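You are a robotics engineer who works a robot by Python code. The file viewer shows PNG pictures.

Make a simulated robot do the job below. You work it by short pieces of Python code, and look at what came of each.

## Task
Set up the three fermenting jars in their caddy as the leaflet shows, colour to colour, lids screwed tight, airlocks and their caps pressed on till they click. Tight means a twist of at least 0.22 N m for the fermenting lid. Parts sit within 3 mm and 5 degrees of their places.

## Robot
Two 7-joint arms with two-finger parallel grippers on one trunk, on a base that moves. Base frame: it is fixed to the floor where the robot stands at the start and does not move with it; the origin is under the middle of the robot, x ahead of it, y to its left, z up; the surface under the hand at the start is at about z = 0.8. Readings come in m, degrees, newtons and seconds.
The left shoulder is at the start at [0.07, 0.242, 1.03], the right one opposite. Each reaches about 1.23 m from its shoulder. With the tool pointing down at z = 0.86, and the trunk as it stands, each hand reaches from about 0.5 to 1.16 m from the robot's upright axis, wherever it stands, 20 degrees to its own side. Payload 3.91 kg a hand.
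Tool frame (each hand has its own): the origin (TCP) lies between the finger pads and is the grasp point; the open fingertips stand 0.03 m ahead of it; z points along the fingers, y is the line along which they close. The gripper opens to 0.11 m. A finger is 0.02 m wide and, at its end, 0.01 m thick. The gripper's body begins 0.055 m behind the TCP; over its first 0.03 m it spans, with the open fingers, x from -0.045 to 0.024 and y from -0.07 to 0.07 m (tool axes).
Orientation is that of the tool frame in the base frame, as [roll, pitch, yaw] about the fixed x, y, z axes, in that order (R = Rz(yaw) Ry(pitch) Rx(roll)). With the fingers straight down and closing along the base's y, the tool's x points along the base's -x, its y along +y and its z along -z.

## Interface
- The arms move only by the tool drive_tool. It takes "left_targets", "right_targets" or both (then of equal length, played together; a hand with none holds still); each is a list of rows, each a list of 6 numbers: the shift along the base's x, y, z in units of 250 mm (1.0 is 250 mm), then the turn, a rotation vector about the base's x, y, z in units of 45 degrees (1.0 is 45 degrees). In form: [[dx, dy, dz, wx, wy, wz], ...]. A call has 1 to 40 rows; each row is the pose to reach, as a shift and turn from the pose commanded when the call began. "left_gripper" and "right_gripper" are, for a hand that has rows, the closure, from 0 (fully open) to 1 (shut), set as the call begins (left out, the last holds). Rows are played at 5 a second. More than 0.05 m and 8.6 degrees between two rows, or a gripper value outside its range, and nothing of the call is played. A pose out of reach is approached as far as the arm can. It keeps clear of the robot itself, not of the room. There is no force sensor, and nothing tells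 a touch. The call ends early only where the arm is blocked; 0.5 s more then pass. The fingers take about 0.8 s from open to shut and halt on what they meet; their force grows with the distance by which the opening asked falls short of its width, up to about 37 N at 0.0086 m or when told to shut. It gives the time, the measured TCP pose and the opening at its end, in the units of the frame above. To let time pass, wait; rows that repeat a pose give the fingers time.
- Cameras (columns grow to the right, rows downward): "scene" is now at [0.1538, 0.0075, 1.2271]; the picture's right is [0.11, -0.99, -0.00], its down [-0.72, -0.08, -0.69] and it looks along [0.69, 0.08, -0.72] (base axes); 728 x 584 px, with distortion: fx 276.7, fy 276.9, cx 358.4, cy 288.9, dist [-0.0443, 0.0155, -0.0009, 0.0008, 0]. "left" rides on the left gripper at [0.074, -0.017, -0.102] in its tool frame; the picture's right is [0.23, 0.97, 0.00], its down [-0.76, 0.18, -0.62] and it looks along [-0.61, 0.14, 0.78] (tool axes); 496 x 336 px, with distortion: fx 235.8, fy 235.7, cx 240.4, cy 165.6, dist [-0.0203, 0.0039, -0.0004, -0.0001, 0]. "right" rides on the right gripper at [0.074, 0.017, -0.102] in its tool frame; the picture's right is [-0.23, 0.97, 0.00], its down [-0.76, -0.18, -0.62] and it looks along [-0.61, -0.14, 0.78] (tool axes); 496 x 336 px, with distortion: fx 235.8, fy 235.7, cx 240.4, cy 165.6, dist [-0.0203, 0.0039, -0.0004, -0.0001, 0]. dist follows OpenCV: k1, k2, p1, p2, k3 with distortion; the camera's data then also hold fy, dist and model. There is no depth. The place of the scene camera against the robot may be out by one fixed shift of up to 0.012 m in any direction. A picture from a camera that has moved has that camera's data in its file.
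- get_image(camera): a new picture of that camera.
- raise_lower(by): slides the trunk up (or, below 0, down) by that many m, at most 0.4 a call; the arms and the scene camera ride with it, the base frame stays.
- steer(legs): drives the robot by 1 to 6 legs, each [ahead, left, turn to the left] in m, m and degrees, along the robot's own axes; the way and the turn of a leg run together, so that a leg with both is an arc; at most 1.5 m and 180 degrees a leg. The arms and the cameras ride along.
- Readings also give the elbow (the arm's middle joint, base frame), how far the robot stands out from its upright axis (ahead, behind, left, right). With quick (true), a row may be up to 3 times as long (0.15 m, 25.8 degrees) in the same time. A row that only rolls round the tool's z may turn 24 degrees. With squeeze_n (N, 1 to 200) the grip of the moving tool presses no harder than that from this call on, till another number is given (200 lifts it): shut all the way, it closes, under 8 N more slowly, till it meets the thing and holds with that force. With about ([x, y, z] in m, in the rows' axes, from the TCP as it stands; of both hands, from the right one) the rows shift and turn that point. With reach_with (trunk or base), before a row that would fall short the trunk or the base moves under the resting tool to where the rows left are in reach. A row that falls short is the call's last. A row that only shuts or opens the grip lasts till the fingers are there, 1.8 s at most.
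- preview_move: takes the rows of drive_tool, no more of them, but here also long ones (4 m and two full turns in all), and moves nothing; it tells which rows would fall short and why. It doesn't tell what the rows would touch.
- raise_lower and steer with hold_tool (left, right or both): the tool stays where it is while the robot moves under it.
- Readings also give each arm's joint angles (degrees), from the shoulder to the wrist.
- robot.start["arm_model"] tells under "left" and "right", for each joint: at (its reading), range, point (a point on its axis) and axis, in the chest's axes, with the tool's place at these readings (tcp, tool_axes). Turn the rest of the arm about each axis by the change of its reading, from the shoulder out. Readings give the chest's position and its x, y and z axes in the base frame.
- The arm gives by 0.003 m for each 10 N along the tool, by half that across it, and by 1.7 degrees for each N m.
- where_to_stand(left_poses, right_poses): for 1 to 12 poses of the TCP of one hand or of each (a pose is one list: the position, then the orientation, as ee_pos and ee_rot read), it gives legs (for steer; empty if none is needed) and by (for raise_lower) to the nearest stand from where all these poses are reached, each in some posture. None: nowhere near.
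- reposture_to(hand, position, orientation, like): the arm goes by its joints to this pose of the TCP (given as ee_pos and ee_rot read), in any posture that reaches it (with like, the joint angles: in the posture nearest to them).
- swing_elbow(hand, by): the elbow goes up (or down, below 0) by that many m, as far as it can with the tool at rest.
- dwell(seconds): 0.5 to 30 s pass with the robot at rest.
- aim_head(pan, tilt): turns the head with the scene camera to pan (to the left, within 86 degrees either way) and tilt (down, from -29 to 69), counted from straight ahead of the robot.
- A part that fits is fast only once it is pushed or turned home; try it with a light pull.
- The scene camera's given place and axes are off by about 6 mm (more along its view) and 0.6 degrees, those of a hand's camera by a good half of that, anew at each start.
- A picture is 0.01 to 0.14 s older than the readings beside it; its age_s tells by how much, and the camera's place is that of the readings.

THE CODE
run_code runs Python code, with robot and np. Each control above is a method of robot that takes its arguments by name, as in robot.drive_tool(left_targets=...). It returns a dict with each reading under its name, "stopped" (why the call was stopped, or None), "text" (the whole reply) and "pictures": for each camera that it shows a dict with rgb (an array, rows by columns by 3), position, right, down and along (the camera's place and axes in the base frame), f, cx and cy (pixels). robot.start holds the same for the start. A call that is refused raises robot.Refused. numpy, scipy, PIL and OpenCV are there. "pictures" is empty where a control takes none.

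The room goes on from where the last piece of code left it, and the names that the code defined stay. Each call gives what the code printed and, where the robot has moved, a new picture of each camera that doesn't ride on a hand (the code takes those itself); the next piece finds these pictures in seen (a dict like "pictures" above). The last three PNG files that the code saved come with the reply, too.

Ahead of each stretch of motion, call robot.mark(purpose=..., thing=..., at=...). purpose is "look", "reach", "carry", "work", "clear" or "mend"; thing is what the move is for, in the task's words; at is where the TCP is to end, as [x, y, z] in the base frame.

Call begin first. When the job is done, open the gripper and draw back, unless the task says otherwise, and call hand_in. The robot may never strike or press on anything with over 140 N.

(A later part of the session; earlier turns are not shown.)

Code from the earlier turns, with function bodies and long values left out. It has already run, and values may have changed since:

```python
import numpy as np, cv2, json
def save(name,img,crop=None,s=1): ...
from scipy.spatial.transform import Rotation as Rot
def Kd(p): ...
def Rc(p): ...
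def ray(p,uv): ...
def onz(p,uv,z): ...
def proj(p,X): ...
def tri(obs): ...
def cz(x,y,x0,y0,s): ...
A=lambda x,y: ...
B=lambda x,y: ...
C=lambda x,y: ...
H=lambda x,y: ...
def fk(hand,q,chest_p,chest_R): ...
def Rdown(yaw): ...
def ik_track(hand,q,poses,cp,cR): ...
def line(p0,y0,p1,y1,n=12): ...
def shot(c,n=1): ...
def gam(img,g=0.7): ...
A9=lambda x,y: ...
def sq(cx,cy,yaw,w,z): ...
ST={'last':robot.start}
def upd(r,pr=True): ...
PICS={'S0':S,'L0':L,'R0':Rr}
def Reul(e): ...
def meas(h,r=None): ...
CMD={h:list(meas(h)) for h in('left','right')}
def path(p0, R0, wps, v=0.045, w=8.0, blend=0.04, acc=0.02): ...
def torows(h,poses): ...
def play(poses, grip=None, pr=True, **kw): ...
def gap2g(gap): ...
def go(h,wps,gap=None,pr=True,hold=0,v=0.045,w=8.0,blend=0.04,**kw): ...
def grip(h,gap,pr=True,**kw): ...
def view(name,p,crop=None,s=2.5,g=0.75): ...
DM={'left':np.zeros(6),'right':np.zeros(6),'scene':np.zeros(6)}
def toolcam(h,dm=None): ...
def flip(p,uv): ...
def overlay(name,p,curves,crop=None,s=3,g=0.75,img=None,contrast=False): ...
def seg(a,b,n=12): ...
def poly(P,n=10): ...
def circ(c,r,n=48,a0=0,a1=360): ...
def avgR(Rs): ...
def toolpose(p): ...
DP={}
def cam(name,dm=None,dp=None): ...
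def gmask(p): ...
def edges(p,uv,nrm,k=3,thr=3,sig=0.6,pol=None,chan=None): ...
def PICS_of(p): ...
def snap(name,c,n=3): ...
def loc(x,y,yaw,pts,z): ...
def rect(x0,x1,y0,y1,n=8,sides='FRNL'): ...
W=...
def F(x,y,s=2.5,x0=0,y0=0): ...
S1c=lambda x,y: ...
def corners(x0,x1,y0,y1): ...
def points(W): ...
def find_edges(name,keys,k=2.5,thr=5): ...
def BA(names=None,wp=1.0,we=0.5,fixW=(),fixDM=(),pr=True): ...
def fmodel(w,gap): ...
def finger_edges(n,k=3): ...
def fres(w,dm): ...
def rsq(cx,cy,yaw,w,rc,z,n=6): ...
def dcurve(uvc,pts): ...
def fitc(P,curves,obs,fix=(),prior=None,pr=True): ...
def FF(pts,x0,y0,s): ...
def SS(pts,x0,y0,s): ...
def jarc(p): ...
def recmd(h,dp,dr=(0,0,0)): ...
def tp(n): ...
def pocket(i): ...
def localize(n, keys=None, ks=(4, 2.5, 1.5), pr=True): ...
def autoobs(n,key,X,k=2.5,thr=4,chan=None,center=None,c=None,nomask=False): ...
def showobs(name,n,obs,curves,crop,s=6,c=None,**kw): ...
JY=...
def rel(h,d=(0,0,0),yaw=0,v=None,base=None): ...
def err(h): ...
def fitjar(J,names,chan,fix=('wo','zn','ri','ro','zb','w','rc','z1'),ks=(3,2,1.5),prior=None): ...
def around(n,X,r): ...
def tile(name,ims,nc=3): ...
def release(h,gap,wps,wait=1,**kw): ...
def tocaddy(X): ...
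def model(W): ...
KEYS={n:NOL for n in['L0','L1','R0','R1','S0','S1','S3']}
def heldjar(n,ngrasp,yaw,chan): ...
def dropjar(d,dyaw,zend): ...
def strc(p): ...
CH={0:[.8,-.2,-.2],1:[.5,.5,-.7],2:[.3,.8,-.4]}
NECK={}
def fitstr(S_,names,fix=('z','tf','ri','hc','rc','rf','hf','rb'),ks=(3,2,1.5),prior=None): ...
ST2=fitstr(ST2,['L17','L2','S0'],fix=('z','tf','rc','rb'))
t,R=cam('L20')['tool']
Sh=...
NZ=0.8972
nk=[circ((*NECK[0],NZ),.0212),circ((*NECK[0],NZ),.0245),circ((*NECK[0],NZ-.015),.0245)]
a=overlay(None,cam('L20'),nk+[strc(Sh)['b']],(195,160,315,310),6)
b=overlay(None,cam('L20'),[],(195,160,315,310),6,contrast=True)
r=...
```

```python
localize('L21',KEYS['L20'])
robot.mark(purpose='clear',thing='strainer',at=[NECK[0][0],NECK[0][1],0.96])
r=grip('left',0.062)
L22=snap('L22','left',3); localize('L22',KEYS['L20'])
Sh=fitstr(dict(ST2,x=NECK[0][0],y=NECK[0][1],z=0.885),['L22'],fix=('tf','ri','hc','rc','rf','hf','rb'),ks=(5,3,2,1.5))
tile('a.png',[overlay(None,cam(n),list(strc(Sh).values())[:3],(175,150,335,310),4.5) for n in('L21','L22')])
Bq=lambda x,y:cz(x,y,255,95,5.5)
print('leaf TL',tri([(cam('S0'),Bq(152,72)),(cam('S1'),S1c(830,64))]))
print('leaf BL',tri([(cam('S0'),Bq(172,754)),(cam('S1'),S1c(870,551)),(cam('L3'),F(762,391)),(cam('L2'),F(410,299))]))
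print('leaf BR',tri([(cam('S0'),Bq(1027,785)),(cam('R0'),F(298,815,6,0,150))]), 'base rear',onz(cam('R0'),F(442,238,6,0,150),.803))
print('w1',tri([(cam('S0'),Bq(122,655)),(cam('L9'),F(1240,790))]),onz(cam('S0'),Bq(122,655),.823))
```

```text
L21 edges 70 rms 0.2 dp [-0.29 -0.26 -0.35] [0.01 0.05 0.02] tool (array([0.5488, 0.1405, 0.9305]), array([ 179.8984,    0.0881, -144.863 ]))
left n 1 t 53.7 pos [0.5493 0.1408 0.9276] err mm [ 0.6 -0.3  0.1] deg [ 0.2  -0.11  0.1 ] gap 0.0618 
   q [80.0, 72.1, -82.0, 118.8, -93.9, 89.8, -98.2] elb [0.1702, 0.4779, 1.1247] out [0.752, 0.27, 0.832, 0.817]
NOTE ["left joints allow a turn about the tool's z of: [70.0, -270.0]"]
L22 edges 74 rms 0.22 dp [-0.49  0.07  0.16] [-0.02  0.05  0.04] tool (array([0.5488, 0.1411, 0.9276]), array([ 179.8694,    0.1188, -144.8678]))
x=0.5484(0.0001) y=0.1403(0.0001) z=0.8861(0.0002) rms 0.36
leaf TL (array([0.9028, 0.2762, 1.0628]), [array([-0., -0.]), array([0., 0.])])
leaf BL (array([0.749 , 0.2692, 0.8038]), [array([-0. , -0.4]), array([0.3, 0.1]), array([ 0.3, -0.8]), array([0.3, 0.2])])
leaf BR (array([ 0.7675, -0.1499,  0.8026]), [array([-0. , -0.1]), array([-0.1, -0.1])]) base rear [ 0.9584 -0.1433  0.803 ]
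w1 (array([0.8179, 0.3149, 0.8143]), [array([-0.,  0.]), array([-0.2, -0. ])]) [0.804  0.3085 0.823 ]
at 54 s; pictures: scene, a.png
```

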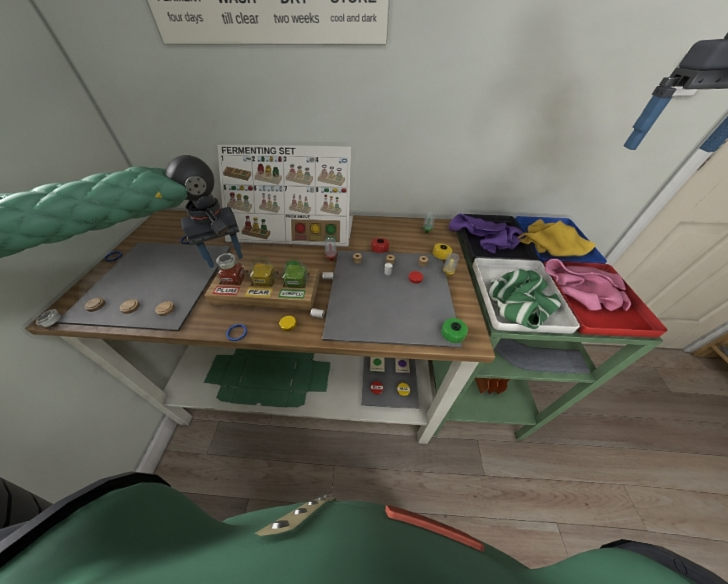

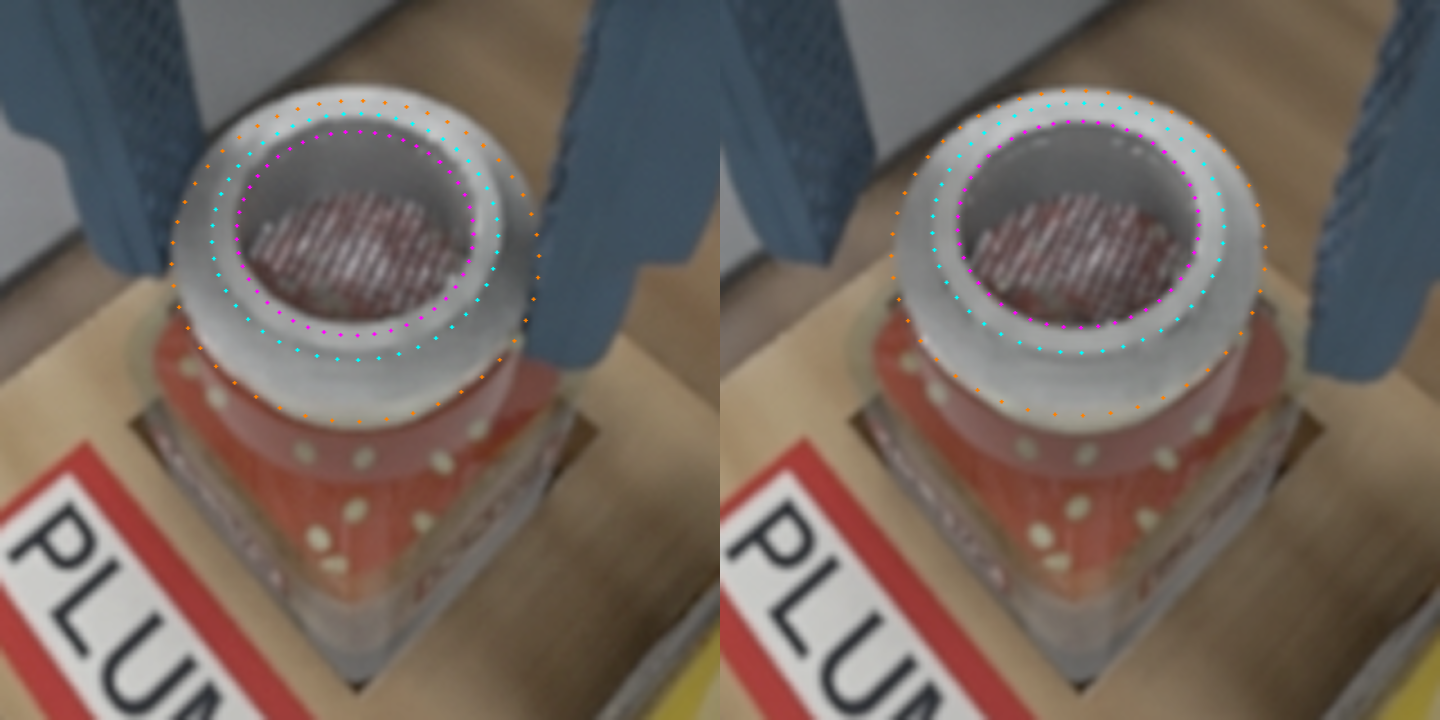

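```python
def boxpts(x0,x1,y0,y1,z0,z1,n=7):
    g=np.array(np.meshgrid(np.linspace(x0,x1,n),np.linspace(y0,y1,2*n),np.linspace(z0,z1,n))).reshape(3,-1).T
    m=(np.isclose(g[:,0],x0)|np.isclose(g[:,0],x1)).astype(int)+(np.isclose(g[:,1],y0)|np.isclose(g[:,1],y1))+(np.isclose(g[:,2],z0)|np.isclose(g[:,2],z1))
    return g[m>=2]
def sph(c,r,n=150):
    i=np.arange(n)+.5; ph=np.arccos(1-2*i/n); th=np.pi*(1+5**.5)*i; return np.array(c)+r*np.c_[np.cos(th)*np.sin(ph),np.sin(th)*np.sin(ph),np.cos(ph)]
def handpts(h,gap):
    s=-1 if h=='left' else 1; g=gap/2
    return {'body':boxpts(-.045,.028,-.072,.072,-.115,-.055),'cam':sph((.08,s*.018,-.11),.028),'wrist':np.vstack([sph((0,0,-.14),.048),sph((0,0,-.215),.065)]),
      'fing':np.vstack([boxpts(-.01,.01,k*g,k*(g+.01),.015,.03,4) for k in(1,-1)]+[boxpts(-.01,.01,k*g,k*(g+.018),-.055,.012,6) for k in(1,-1)])}
t,R=cam('L3')['tool']
a=overlay(None,cam('S3'),[v@R.T+t for v in handpts('left',.085).values()],(65,110,205,250),5)
S4=snap('S4','scene',3); t,R=cam('L22')['tool']
b=overlay(None,cam('S4'),[v@R.T+t for v in handpts('left',.062).values()],(135,140,275,280),5)
tile('a.png',[a,b])
def Rtilt(yaw,tilt): return Rdown(yaw)@Rot.from_euler('y',tilt,degrees=True).as_matrix()  # +tilt: body leans to the tool's -x side (away from the camera)
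LB=np.array([.749,.2692,.803]);LT=np.array([.9028,.2762,1.0628]);LR=np.array([.7675,-.1499,.803])
def dleaf(X):
    u=(LT-LB);Lu=np.linalg.norm(u);u=u/Lu;v=LR-LB;v-=u*(v@u);Lv=np.linalg.norm(v);v/=Lv;d=X-LB
    return np.linalg.norm(d-np.clip(d@u,0,Lu)[:,None]*u-np.clip(d@v,0,Lv)[:,None]*v,axis=1).min()
for yaw in(255,272,285):
  for tilt in(15,20,25,30,35):
    R=Rtilt(yaw,tilt); c=np.array([.806,.310,.817]); t=c-R[:,2]*.026
    print(yaw,tilt,np.round(R[:,2],2),{k:round(min(dleaf(v@R.T+t-R[:,2]*s) for s in(0,.03,.06)),3) for k,v in handpts('left',.066).items()})
```

```text
255 15 [-0.07 -0.25 -0.97] {'body': np.float64(0.03), 'cam': np.float64(0.002), 'wrist': np.float64(0.036), 'fing': np.float64(0.041)}
255 20 [-0.09 -0.33 -0.94] {'body': np.float64(0.037), 'cam': np.float64(0.001), 'wrist': np.float64(0.047), 'fing': np.float64(0.04)}
255 25 [-0.11 -0.41 -0.91] {'body': np.float64(0.045), 'cam': np.float64(0.004), 'wrist': np.float64(0.058), 'fing': np.float64(0.04)}
255 30 [-0.13 -0.48 -0.87] {'body': np.float64(0.052), 'cam': np.float64(0.011), 'wrist': np.float64(0.07), 'fing': np.float64(0.04)}
255 35 [-0.15 -0.55 -0.82] {'body': np.float64(0.059), 'cam': np.float64(0.021), 'wrist': np.float64(0.082), 'fing': np.float64(0.04)}
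272 15 [ 0.01 -0.26 -0.97] {'body': np.float64(0.032), 'cam': np.float64(0.0), 'wrist': np.float64(0.042), 'fing': np.float64(0.029)}
272 20 [ 0.01 -0.34 -0.94] {'body': np.float64(0.04), 'cam': np.float64(0.0), 'wrist': np.float64(0.054), 'fing': np.float64(0.029)}
272 25 [ 0.01 -0.42 -0.91] {'body': np.float64(0.047), 'cam': np.float64(0.004), 'wrist': np.float64(0.065), 'fing': np.float64(0.029)}
272 30 [ 0.02 -0.5  -0.87] {'body': np.float64(0.055), 'cam': np.float64(0.015), 'wrist': np.float64(0.077), 'fing': np.float64(0.029)}
272 35 [ 0.02 -0.57 -0.82] {'body': np.float64(0.062), 'cam': np.float64(0.027), 'wrist': np.float64(0.088), 'fing': np.float64(0.029)}
285 15 [ 0.07 -0.25 -0.97] {'body': np.float64(0.031), 'cam': np.float64(0.001), 'wrist': np.float64(0.045), 'fing': np.float64(0.021)}
285 20 [ 0.09 -0.33 -0.94] {'body': np.float64(0.039), 'cam': np.float64(0.001), 'wrist': np.float64(0.057), 'fing': np.float64(0.021)}
285 25 [ 0.11 -0.41 -0.91] {'body': np.float64(0.046), 'cam': np.float64(0.006), 'wrist': np.float64(0.068), 'fing': np.float64(0.021)}
285 30 [ 0.13 -0.48 -0.87] {'body': np.float64(0.053), 'cam': np.float64(0.019), 'wrist': np.float64(0.08), 'fing': np.float64(0.02)}
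285 35 [ 0.15 -0.55 -0.82] {'body': np.float64(0.06), 'cam': np.float64(0.032), 'wrist': np.float64(0.091), 'fing': np.float64(0.02)}
at 54 s; pictures: a.png
```

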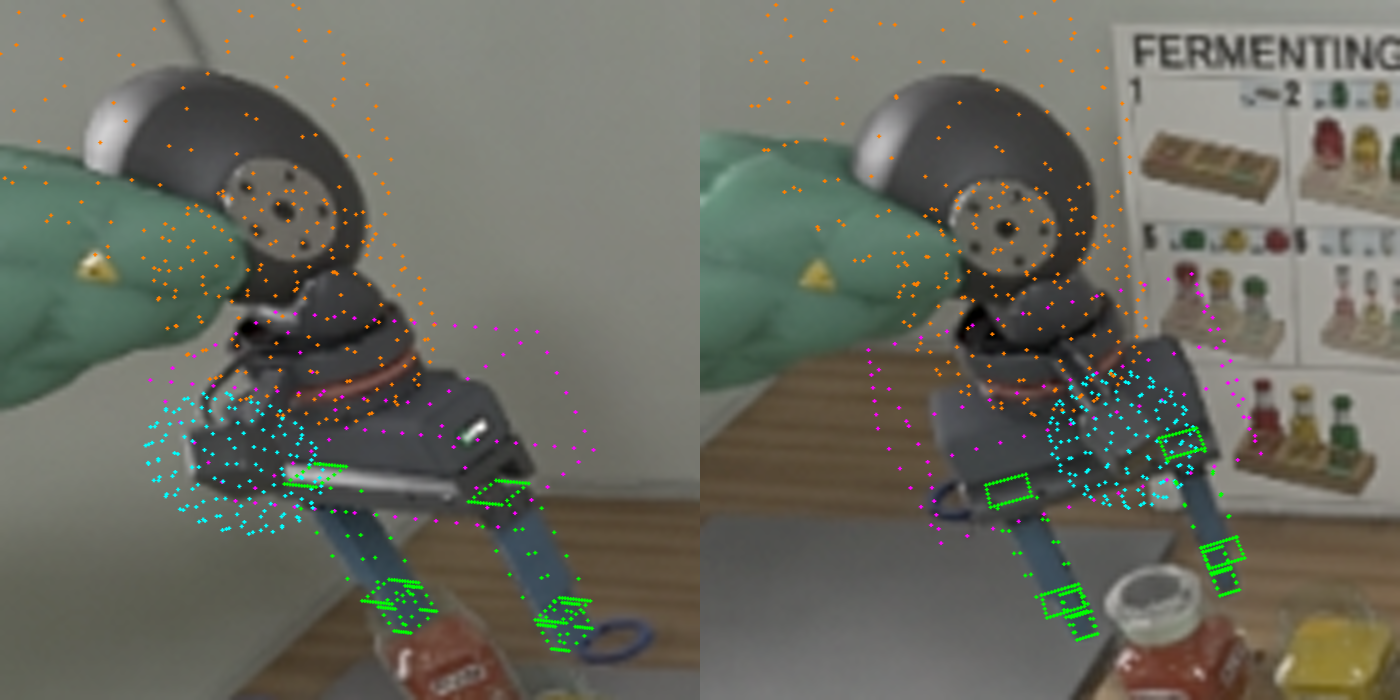

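```python
def chest():
    r=ST['last']; return np.array(r['chest position']),np.array(r['chest axes']).T
def predict(h,ps):
    c,R=chest(); o=ik_track(h,ST['last'][h+'_joint angles'],[(p-np.array([.011,-.003,-.007]),Rm) for p,Rm in ps],c,R)
    print('pred q end',np.round(o[-1][0]),'elbow end',o[-1][1],'max elbow y',round(max(a[1][1] for a in o),3),'max err',round(max(a[2] for a in o),4)); return o
def clearleaf(h,ps,gap):
    P=np.vstack(list(handpts(h,gap).values())); return min(dleaf(P@R.T+p) for p,R in ps)
R1t=Rtilt(280,30); c1=np.array([.806,.310,.817]); p=CMD['left'][0]
wps=[((p[0],p[1],0.965),None),((0.73,0.36,0.93),R1t),(c1-R1t[:,2]*.07,None)]
ps=path(*CMD['left'],wps,blend=.04); predict('left',ps); print(clearleaf('left',ps,.066))
print(robot.preview_move(left_targets=torows('left',ps))['text'])
robot.mark(purpose='reach',thing='strainer',at=list(c1-R1t[:,2]*.026))
if clearleaf('left',ps,.066)>.015:
    r=play({'left':ps},{'left':gap2g(.066)})
    L23=snap('L23','left',4); view('a.png',L23)
```

```text
pred q end [ 76.  59. -78.  61. -67.  81. -81.] elbow end [0.2735 0.4216 1.0855] max elbow y 0.484 max err 0.0
0.04558444384484524
every row is in reach
left n 14 t 57.6 pos [0.7992 0.3436 0.876 ] err mm [-0.7 -0.9 -1.6] deg [-0.03  0.17 -0.  ] gap 0.066 
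   q [77.3, 58.9, -80.2, 61.5, -65.7, 80.1, -81.4] elb [0.274, 0.4178, 1.0885] out [0.953, 0.27, 0.781, 0.816]
NOTE ["left joints allow a turn about the tool's z of: [90.0, -260.0]"]
at 58 s; pictures: scene, a.png
```

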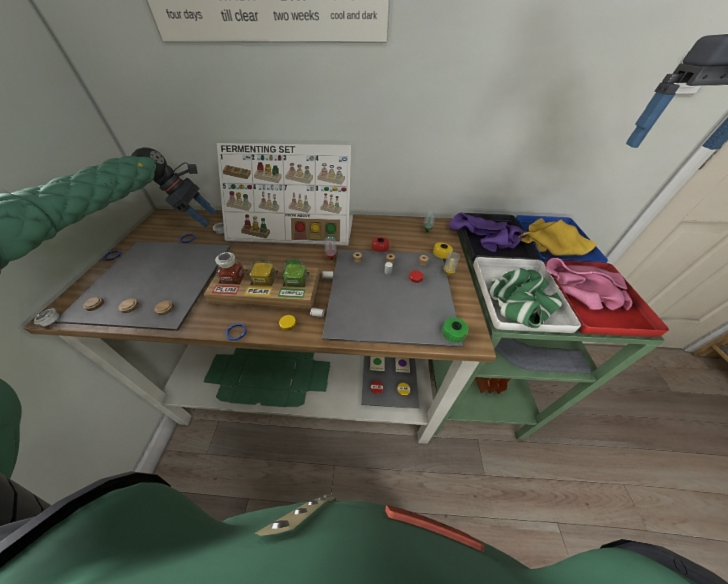

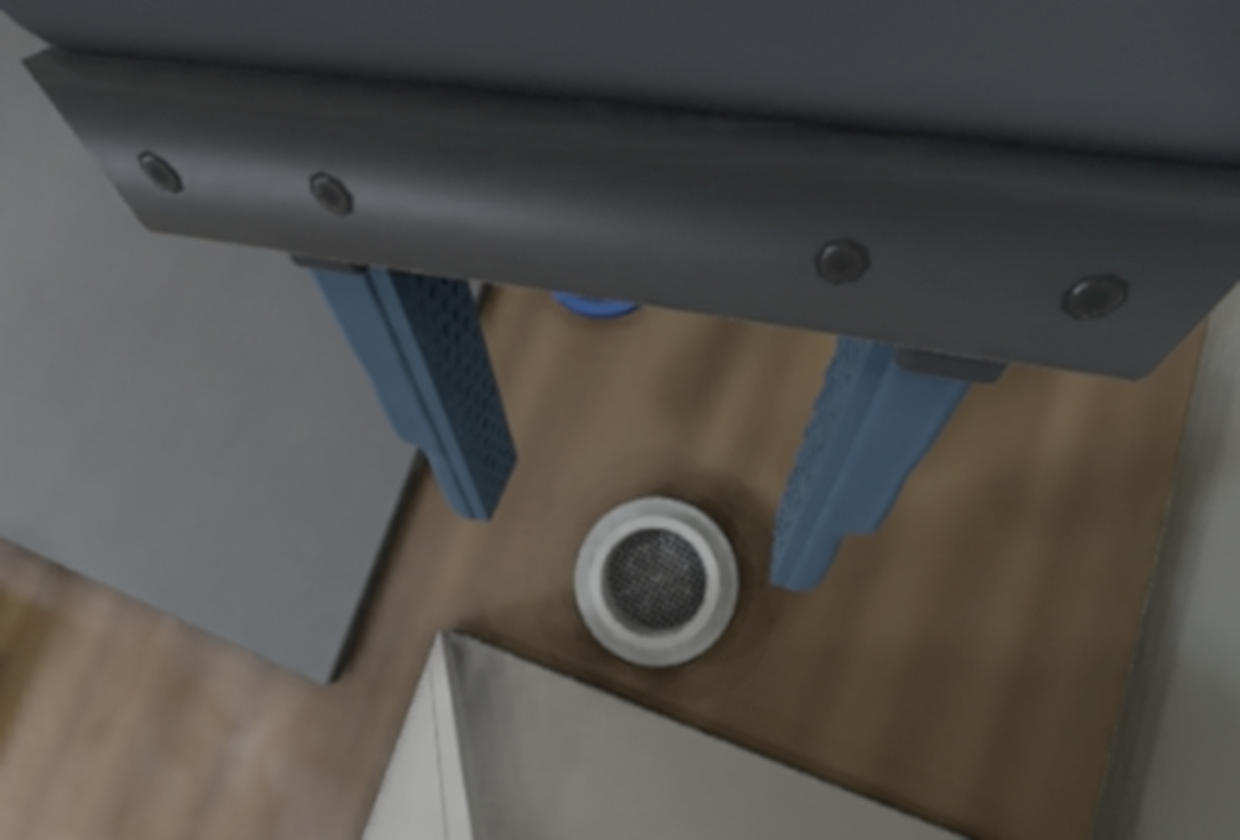

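```python
KEYS['L23']=['mF','mR']; localize('L23',KEYS['L23'])
X=onz(cam('L23'),F(655,580),.823)
ST1=fitstr(dict(ST2,x=X[0],y=X[1],z=.801),['L23','L9','S0'],fix=('tf','ri','hc','rc','rf','hf','rb'),ks=(3,2,1.5))
ST1b=fitstr(ST1,['L23'],fix=('tf','ri','hc','rc','rf','hf','rb'),ks=(1.5,))
tile('a.png',[overlay(None,cam(n),list(strc(ST1).values())[:3],around(n,[ST1['x'],ST1['y'],.82],r_),240/r_) for n,r_ in[('L23',45),('L9',45),('S0',15)]])
print(CMD['left'][0],onz(cam('L23'),[F(441,632),F(975,838)],.803))
```

```text
L23 edges 11 rms 0.13 dp [-0.04 -0.43  0.24] [-0.01  0.    0.  ] tool (array([0.7989, 0.3432, 0.8768]), array([179.8759, -29.9877, -79.9539]))
x=0.8096(0.0001) y=0.3120(0.0001) z=0.7995(0.0001) rms 0.49
x=0.8095(0.0000) y=0.3118(0.0000) z=0.7984(0.0002) rms 0.18
[0.7999 0.3445 0.8776] [[0.7501 0.2683 0.803 ]
 [0.9188 0.278  0.803 ]]
at 58 s; pictures: a.png
```

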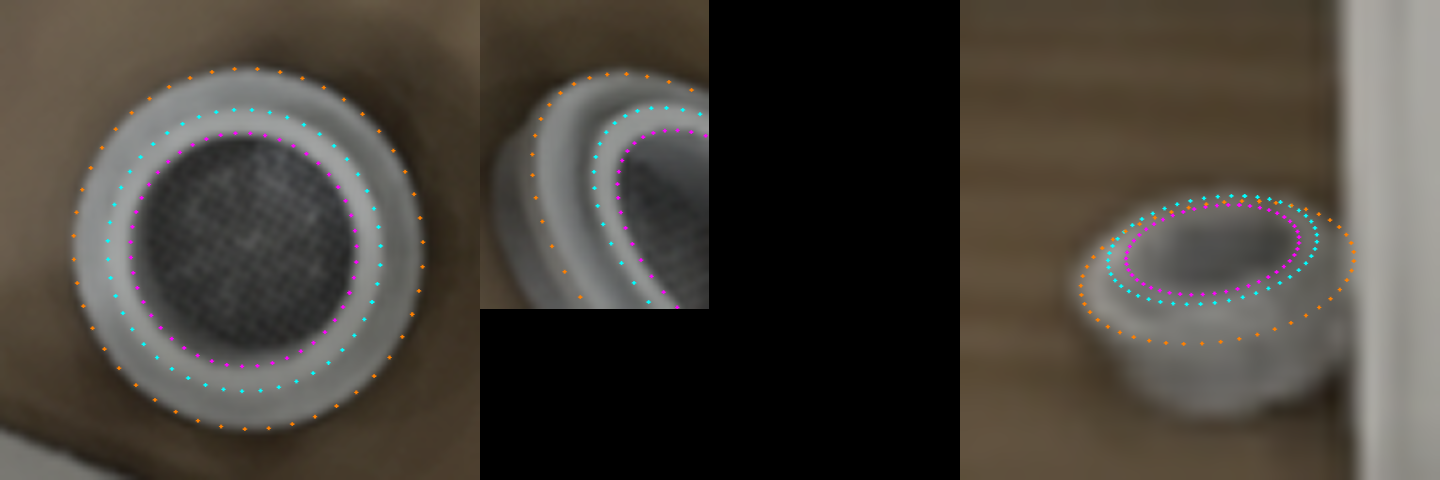

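```python
def voff(n):
    p=PICS[n]; return p['cmd'][p['cam']][0]-cam(n)['tool'][0]
c1=np.array([.8095,.3119,.8153]); cT=np.array([-.004,0,.0265])
g1=c1-R1t@cT+voff('L23'); print(g1,clearleaf('left',[(g1,R1t)],.066))
r=go('left',[(g1,None,.025)],pr=False)
r=grip('left',0)
L24=snap('L24','left',3); localize('L24',['mF','mR'])
if 0.044<r['left_finger_gap']<0.051:
    R2t=Rtilt(262,30); h1=np.r_[NECK[1],0.900+0.0156+0.006]-R2t@cT
    robot.mark(purpose='carry',thing='strainer',at=list(h1))
    wps=[(g1+[-.01,.025,.06],None),((0.66,0.33,0.96),None),(h1+[0,0,.025],R2t),(h1,None)]
    ps=path(*CMD['left'],wps,blend=.03); print(clearleaf('left',ps,.046)); predict('left',ps)
    r=play({'left':ps})
    L25=snap('L25','left',4); view('b.png',L25)
view('a.png',L24)
```

```text
[0.8088 0.3229 0.841 ] 0.015528653561486019
NOTE ["left joints allow a turn about the tool's z of: [90.0, -260.0]"]
left n 1 t 59.8 pos [0.8091 0.3228 0.8415] err mm [ 0.3 -0.1  0.5] deg [ 0.03 -0.17  0.  ] gap 0.0463 
   q [75.0, 57.2, -80.1, 61.1, -66.0, 77.3, -81.6] elb [0.2841, 0.41, 1.0732] out [0.961, 0.27, 0.768, 0.816]
NOTE ["left joints allow a turn about the tool's z of: [90.0, -260.0]"]
L24 edges 7 rms 0.27 dp [-1.08  0.38  0.56] [ 0.    0.02 -0.02] tool (array([0.8088, 0.3229, 0.8422]), array([-179.8951,  -29.9993,  -80.1191]))
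0.023162731105113923
pred q end [ 78.  72. -80. 116. -69.  73. -57.] elbow end [0.1727 0.481  1.1142] max elbow y 0.496 max err 0.0002
left n 14 t 63.6 pos [0.5548 0.0619 0.9469] err mm [ 0.7 -0.1  0.4] deg [ 0.38 -0.14  0.25] gap 0.0463 
   q [78.2, 71.5, -79.9, 116.0, -69.6, 73.2, -57.2] elb [0.1753, 0.4765, 1.1148] out [0.753, 0.27, 0.831, 0.816]
NOTE ["left joints allow a turn about the tool's z of: [110.0, -230.0]"]
at 64 s; pictures: scene, b.png, a.png
```

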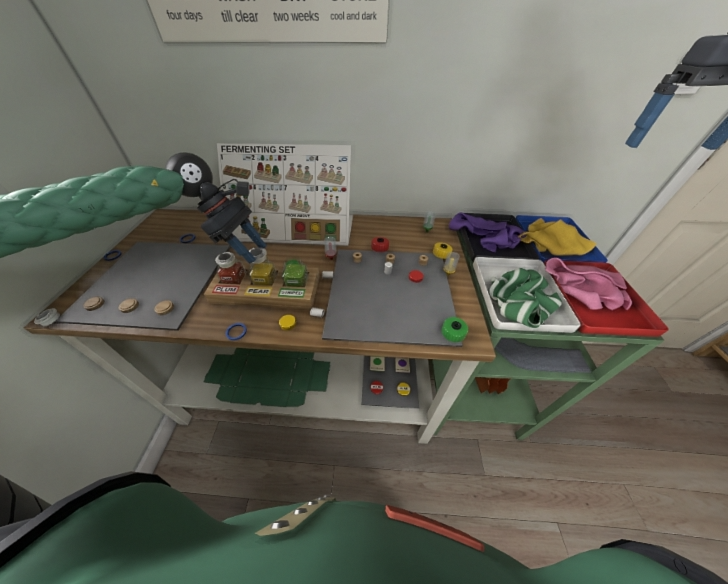

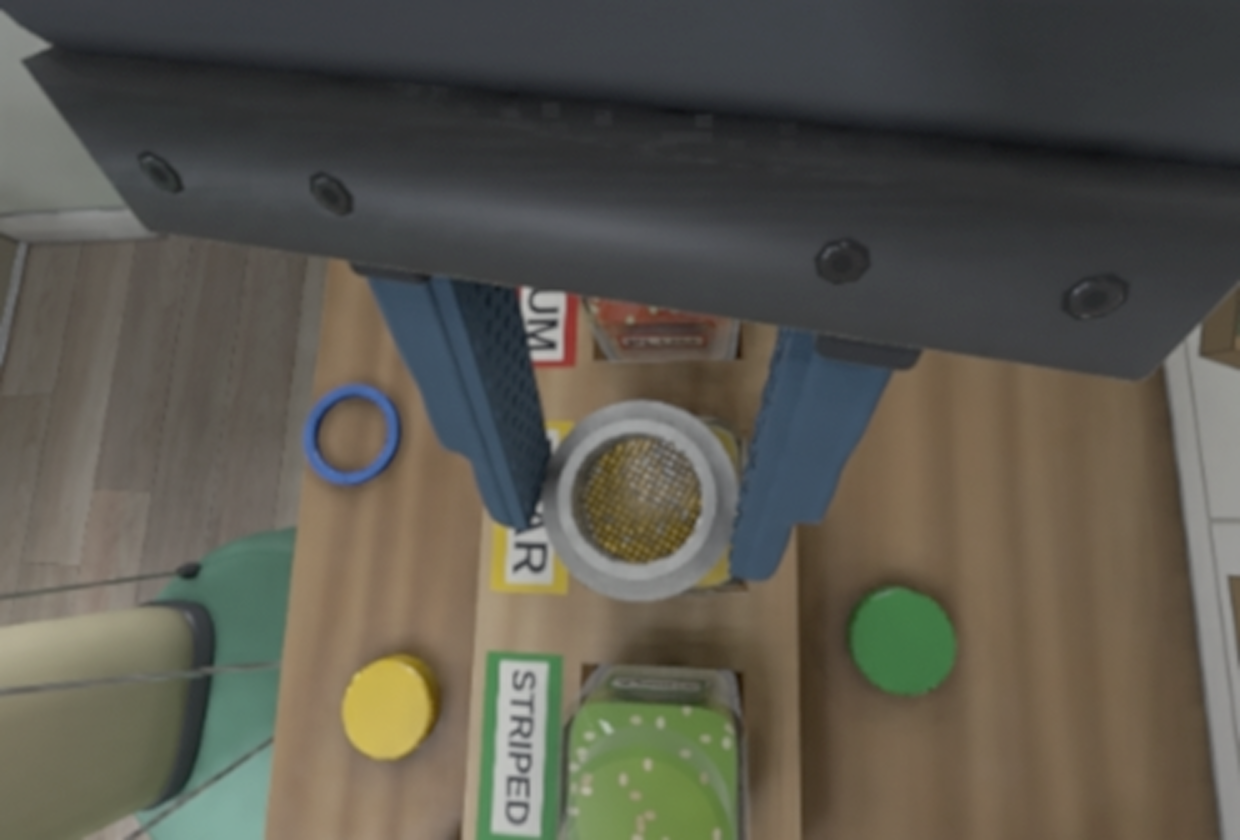

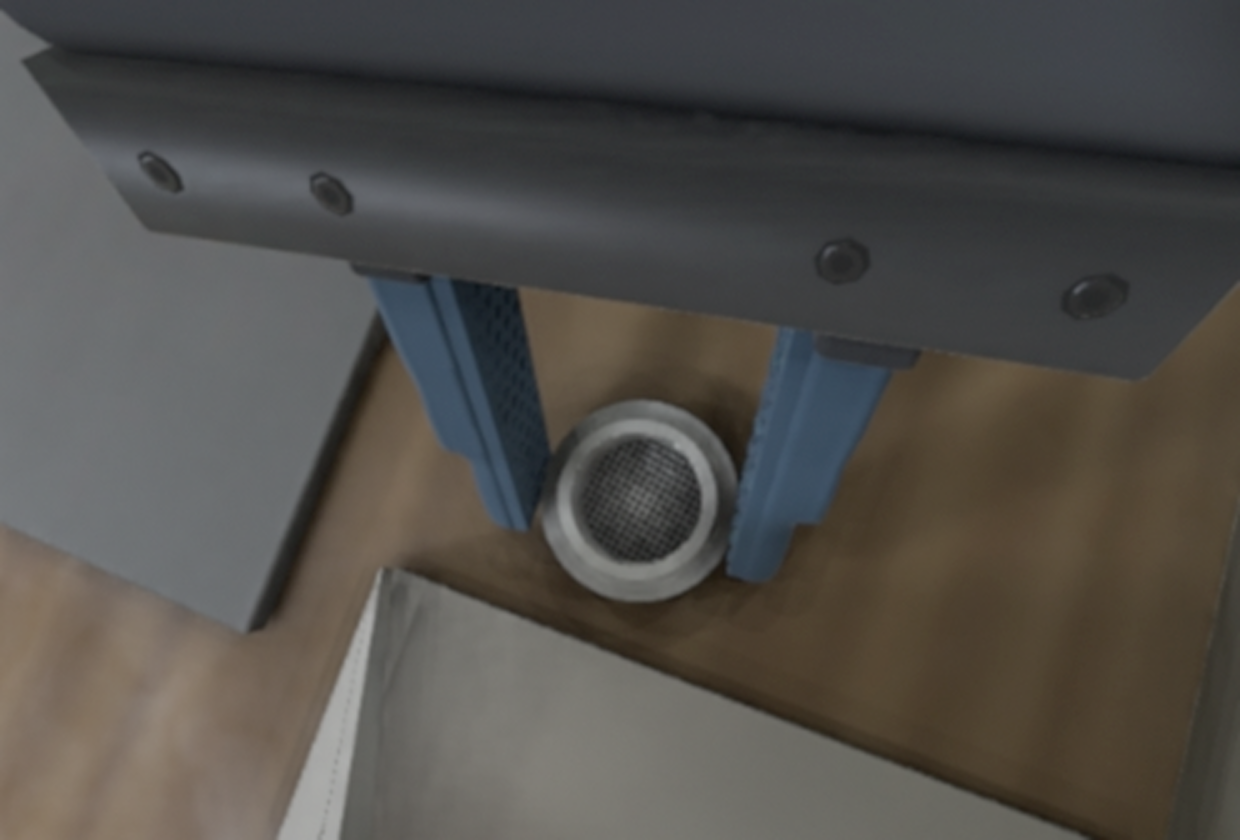

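```python
KEYS['L25']=['cN','cF','l0R','i0R','l1R','i1R','l2L','i2L','l2N','i2N','l2F','i2F']; localize('L25',KEYS['L25'])
for it in range(2):
    for n in KEYS: find_edges(n,KEYS[n],k=1.5)
    s=BA(pr=False)
print({k:round(float(W[k]),4) for k in('cx','cy','cz','cyaw','mz','fw','fe','fz')},np.round(DM['left'][:3]*1e3,2),np.round(np.degrees(DM['left'][3:]),2),DP['L25'][:3]*1e3)
def necks():
  for i,n in((0,'L12'),(1,'L8'),(2,'L16')):
    Jh=dict(JY,x=pocket(i)[0],y=pocket(i)[1],yaw=2.3,z1=W['cz']+0.0297)
    for k in(3,2,1.5):
        o=[autoobs(n,'top',jarc(Jh)['top'],k,2,CH[i],nomask=True)]
        Jh=fitc(Jh,jarc,o,fix=('wo','zn','ri','ro','zb','w','rc'),prior={'z1':(W['cz']+.0297,.0005)},pr=False)
    NECK[i]=np.array([Jh['x'],Jh['y']]); print('neck',i,NECK[i],'vs pocket',(NECK[i]-pocket(i))*1e3)
necks()
def heldstr(n,cT):
    t,R=cam(n)['tool']; c=t+R@cT; Sh=dict(ST2,x=c[0],y=c[1],z=c[2]-.0156)
    for k in(3,2,1.5):
        ob=[autoobs(n,'ci',strc(Sh)['ci'],k,4,[-.58]*3,nomask=True),autoobs(n,'fo',strc(Sh)['fo'],k,4,[.58]*3)]; ob=[o for o in ob if len(o[2])]
        Sh=fitc(Sh,strc,ob,fix=('tf','ri','hc','rc','rf','hf','rb'),prior={'z':(c[2]-.0156,.0005)},pr=k==1.5)
    print('pred',c-[0,0,.0156]); return Sh
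Sh=heldstr('L25',cT); print(tp('L25'),voff('L25'))
overlay('a.png',cam('L25'),list(strc(Sh).values())[:3]+[model(W)[k] for k in KEYS['L25']],(170,110,340,336),4)
```

```text
L25 edges 54 rms 0.23 dp [-0.76  0.42 -0.17] [ 0.    0.02 -0.03] tool (array([0.5534, 0.0621, 0.947 ]), array([179.9936, -29.6753, -97.7452]))
{'cx': 0.5528, 'cy': 0.0519, 'cz': 0.839, 'cyaw': 2.3571, 'mz': 0.807, 'fw': 0.0092, 'fe': 0.0006, 'fz': 0.0296} [-3.87 -0.63  6.87] [-0.22 -0.16 -0.25] [-0.5614  0.3161 -0.0873]
neck 0 [0.5484 0.1408] vs pocket [-0.7718  0.8142]
neck 1 [0.5529 0.0523] vs pocket [0.0692 0.4   ]
neck 2 [ 0.5554 -0.036 ] vs pocket [-0.972   0.2359]
x=0.5521(0.0000) y=0.0515(0.0000) z=0.9056(0.0002) rms 0.37
pred [0.5523 0.0525 0.9065]
(array([0.5536, 0.062 , 0.9471]), array([179.9888, -29.6722, -97.7384])) [ 0.0005 -0.0001 -0.0005]
at 64 s; pictures: a.png
```

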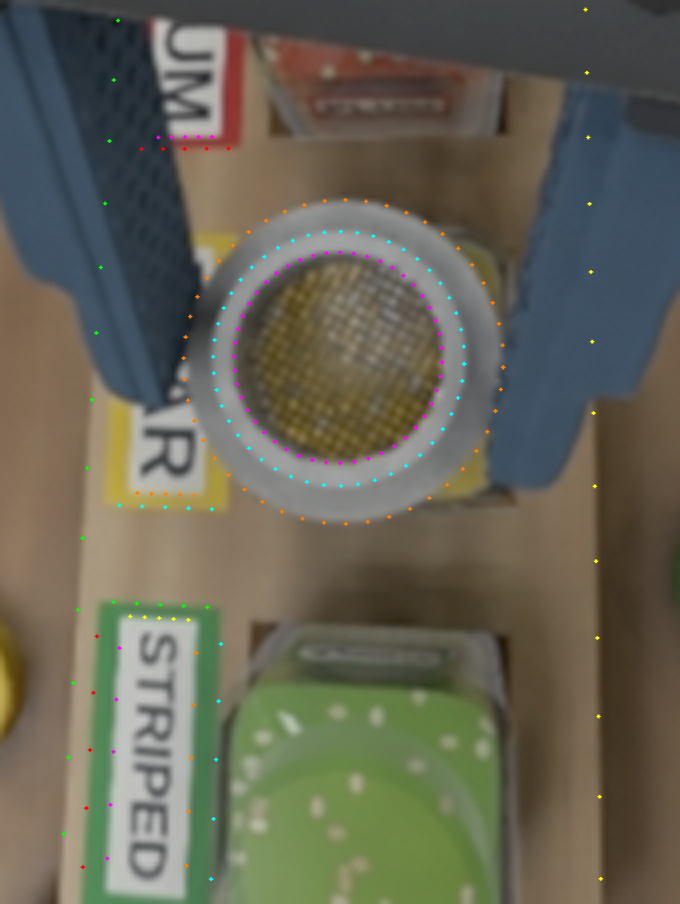

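```python
r=go('left',[rel('left',(.0008,.0008,-.003),0,.008),rel('left',(.0008,.0008,-.0155),0,.008)])
if err('left')[2]<3:
    robot.mark(purpose='clear',thing='strainer',at=[NECK[1][0],NECK[1][1],0.97])
    r=grip('left',0.064)
L26=snap('L26','left',3); localize('L26',KEYS['L25'])
Sh=fitstr(dict(ST2,x=NECK[1][0],y=NECK[1][1],z=0.8855),['L26'],fix=('tf','ri','hc','rc','rf','hf','rb'),ks=(5,3,2,1.5))
S5=snap('S5','scene',6)
overlay('a.png',cam('L26'),list(strc(Sh).values())[:3],(170,110,340,290),4)
overlay('b.png',cam('S3'),[],(0,180,130,350),8,g=.55)
tile('c.png',[overlay(None,cam('L9'),[],(0,0,80,100),7,g=.6),overlay(None,cam('L13'),[],(0,0,80,100),7,g=.6)])
```

```text
left n 3 t 64.5 pos [0.5543 0.0627 0.9314] err mm [-0.6 -0.1  0.4] deg [ 0.4  -0.05  0.2 ] gap 0.0463 
   q [77.0, 71.4, -80.3, 115.6, -70.3, 72.2, -58.0] elb [0.1702, 0.478, 1.1126] out [0.753, 0.27, 0.83, 0.816]
NOTE ["left joints allow a turn about the tool's z of: [110.0, -230.0]"]
left n 1 t 65.1 pos [0.5544 0.0625 0.9309] err mm [-0.5 -0.3 -0.1] deg [ 0.4  -0.05  0.2 ] gap 0.0644 
   q [77.0, 71.4, -80.3, 115.6, -70.3, 72.2, -58.0] elb [0.1747, 0.4758, 1.1092] out [0.753, 0.27, 0.83, 0.816]
NOTE ["left joints allow a turn about the tool's z of: [110.0, -230.0]"]
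L26 edges 57 rms 0.19 dp [ 0.06  0.91 -0.18] [0.03 0.01 0.02] tool (array([0.5547, 0.0634, 0.9305]), array([179.903 , -29.718 , -97.6827]))
x=0.5525(0.0000) y=0.0527(0.0000) z=0.8847(0.0001) rms 0.27
at 65 s; pictures: scene, a.png, b.png, c.png
```

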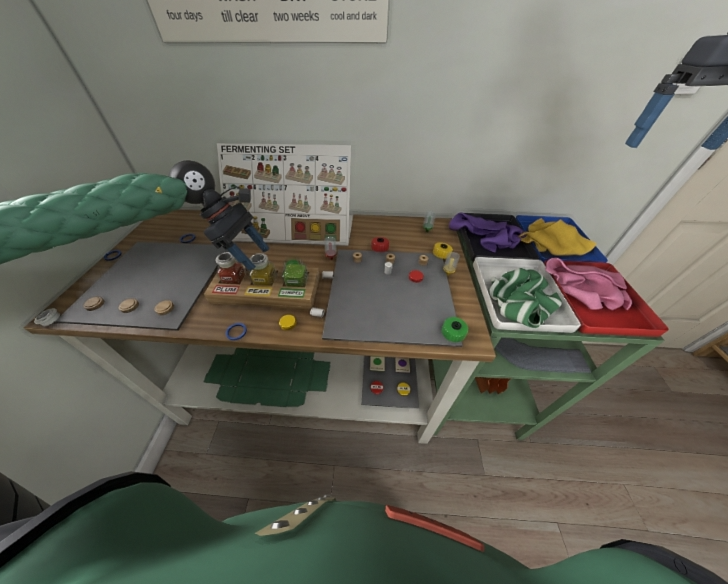

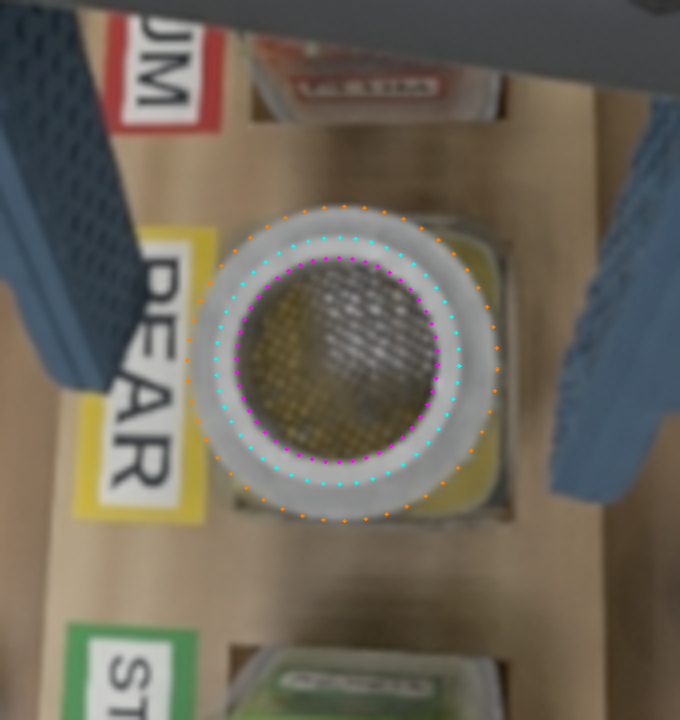

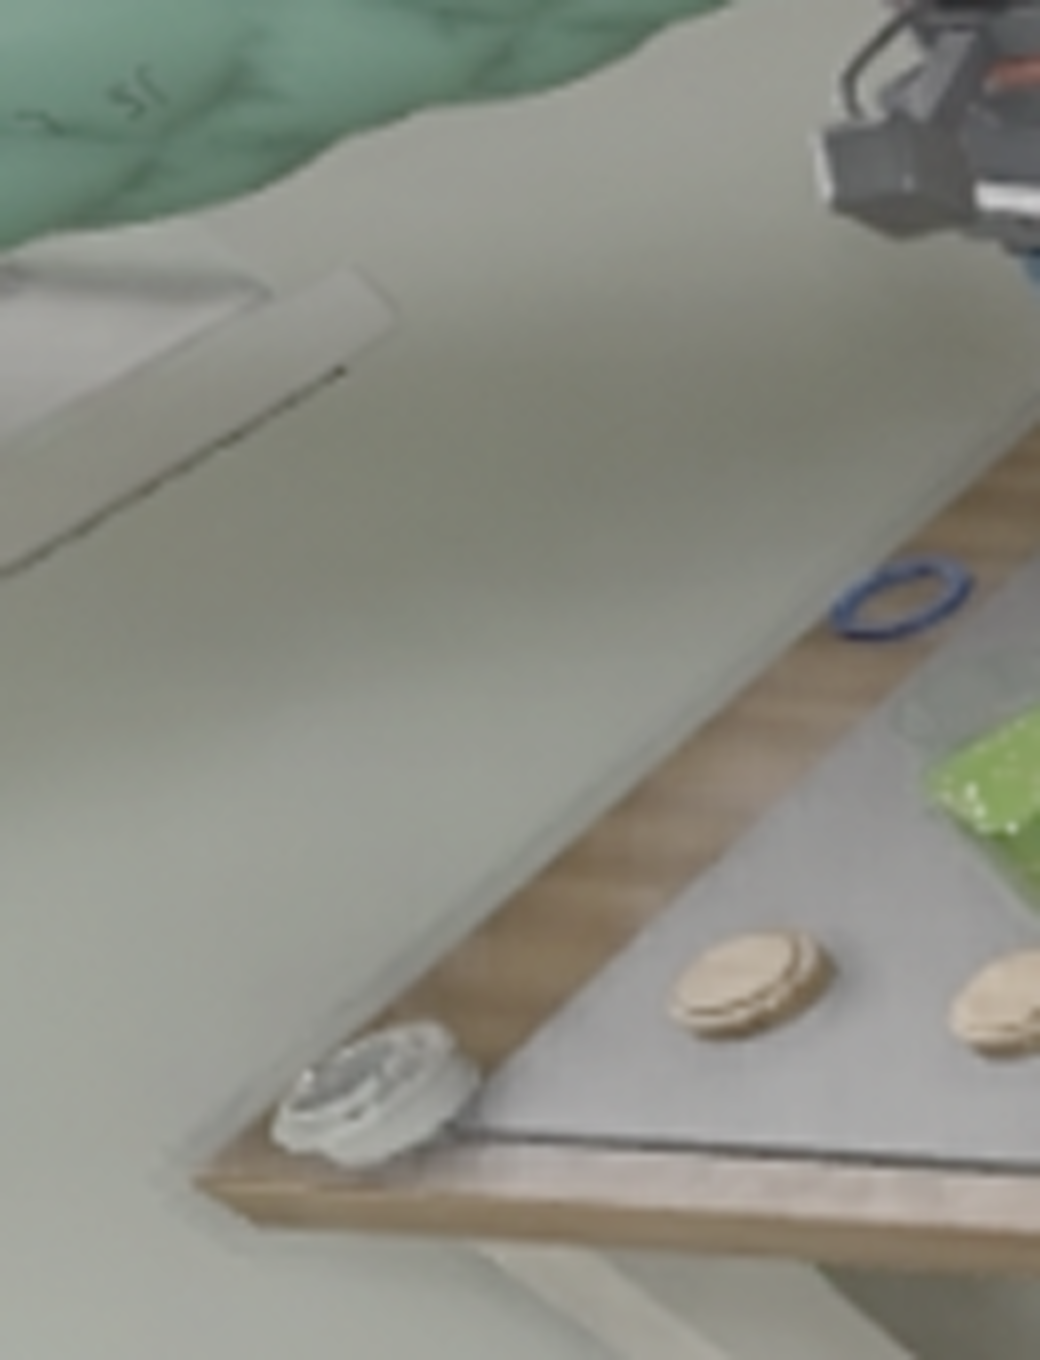

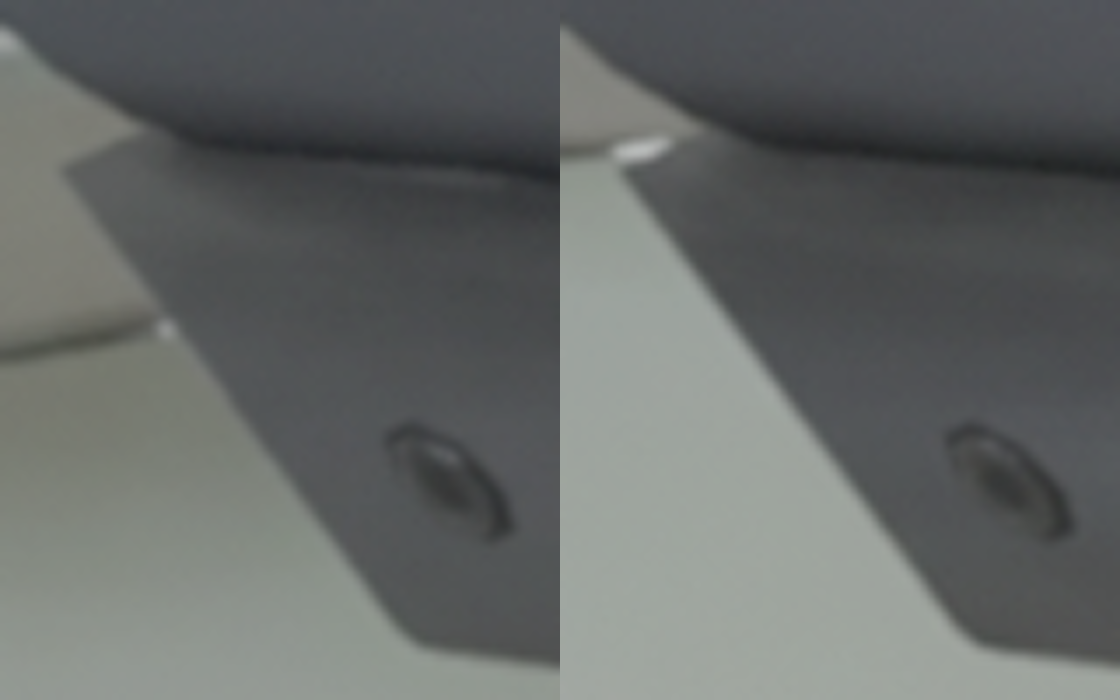

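```python
S8=lambda x,y:cz(x,y,0,180,8)
def sill(p): 
    x=np.linspace(0.15,0.75,30); return {'a':np.c_[x,p['y0']+.041*x,np.full(30,p['z'])]}
P_=fitc(dict(y0=.6,z=.97),sill,[('S3','a',[S8(5,574),S8(345,370)]),('L9','a',FF([(3,357),(140,330)],0,0,7)),('L13','a',FF([(3,158),(45,153)],0,0,7))])
c=cam('S3')
def onwall(c,uv,y0):
    v=ray(c,uv)[0];o=c['position']; t=(y0+.041*o[0]-o[1])/(v[1]-.041*v[0]); return o+v*t
for nm,uv in dict(darkend=(345,370),cornerbot=(400,312),cornertop=(355,267),top0=(0,455),inner=(268,295)).items(): print(nm,onwall(c,S8(*uv),P_['y0']))
print('L9 top',onwall(cam('L9'),F(3,55,7),P_['y0']))
X=onz(cam('S3'),S8(358,1075),.822); print('w3',X)
ST3=fitstr(dict(ST2,x=X[0],y=X[1],z=.800),['S3','S5','S4'],ks=(2,1.5))
print('table corner',onz(cam('S3'),S8(192,1183),.80),'mat NL',points(W)['mNL'])
tile('a.png',[overlay(None,cam(n),list(strc(ST3).values())[:3],around(n,[ST3['x'],ST3['y'],.82],r_),240/r_) for n,r_ in[('S5',20),('L13',30),('S0',25)]])
```

```text
y0=0.6334(0.0028) z=0.9511(0.0009) rms 0.19
darkend [0.5703 0.6568 0.9504]
cornerbot [0.5974 0.6579 0.9562]
cornertop [0.5966 0.6579 0.9739]
top0 [0.4811 0.6531 0.9774]
inner [0.5695 0.6568 0.9793]
L9 top [0.5371 0.6554 0.9801]
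w3 [0.3766 0.5751 0.822 ]
x=0.3760(0.0003) y=0.5751(0.0004) rms 0.78
table corner [0.3456 0.6214 0.8   ] mat NL [0.3706 0.5538 0.807 ]
at 65 s; pictures: a.png
```

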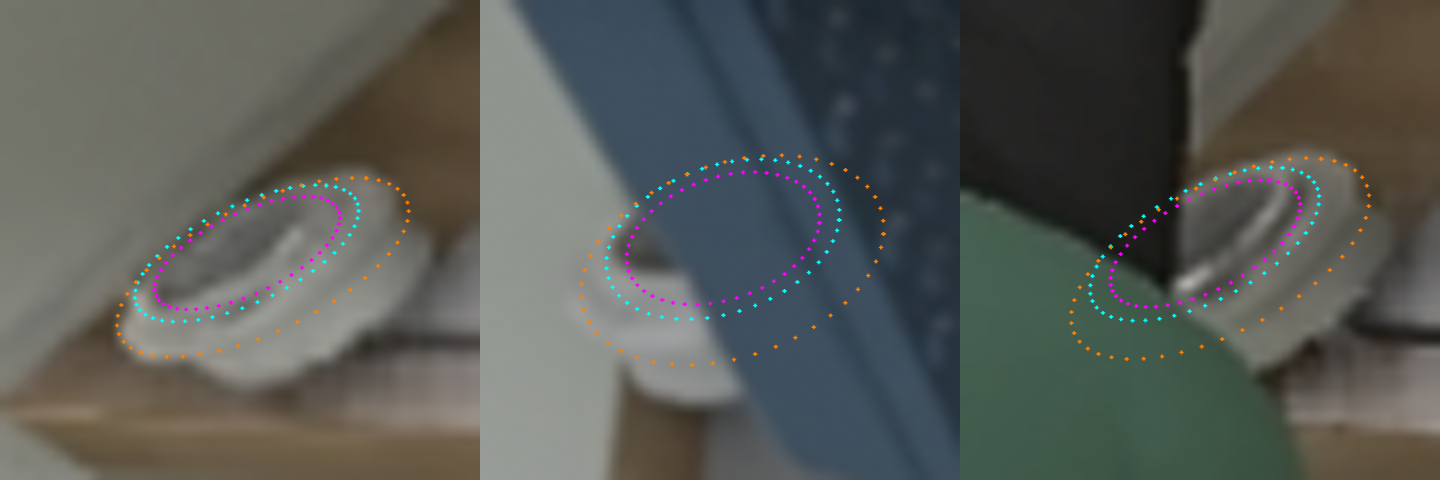

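```python
def clearwall(h,ps,gap):
    P=np.vstack(list(handpts(h,gap).values())); return min(((.633+.041*X[:,0])-X[:,1]).min() for X in (P@R.T+p for p,R in ps))
R3t=Rtilt(272,-10); c3=np.array([.376,.576,.8153]); cT3=np.array([.002,0,.0265]); p=CMD['left'][0]
g3=c3-R3t@cT3
wps=[((p[0],p[1]+.005,0.972),None),((0.50,0.22,0.965),Rtilt(266,12)),(g3+[0,-.012,.085],R3t),(g3-R3t[:,2]*.04,None)]
ps=path(*CMD['left'],wps,blend=.04); o=predict('left',ps+[(g3,R3t)]); print(clearwall('left',ps+[(g3,R3t)],.066), min(.633+.041*a[1][0]-a[1][1] for a in o))
print(robot.preview_move(left_targets=torows('left',ps))['text'])
if min(.633+.041*a[1][0]-a[1][1] for a in o)>.105:
    robot.mark(purpose='reach',thing='strainer',at=list(g3))
    r=play({'left':ps},{'left':gap2g(.066)})
    L27=snap('L27','left',4); view('a.png',L27)
```

```text
pred q end [  75.  103.  -91.  104. -101.   75.  -84.] elbow end [-0.1149  0.5133  1.1711] max elbow y 0.52 max err 0.0002
0.039818519714090894 0.11110806623011393
every row is in reach
left n 16 t 69.3 pos [0.377  0.5673 0.8798] err mm [ 0.7  0.9 -1.3] deg [ 0.1  0.  -0.1] gap 0.066 
   q [77.1, 103.7, -88.9, 105.4, -100.5, 78.7, -84.0] elb [-0.1152, 0.5078, 1.1737] out [0.753, 0.27, 0.869, 0.814]
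NOTE ["left joints allow a turn about the tool's z of: [80.0, -250.0]"]
at 69 s; pictures: scene, a.png
```

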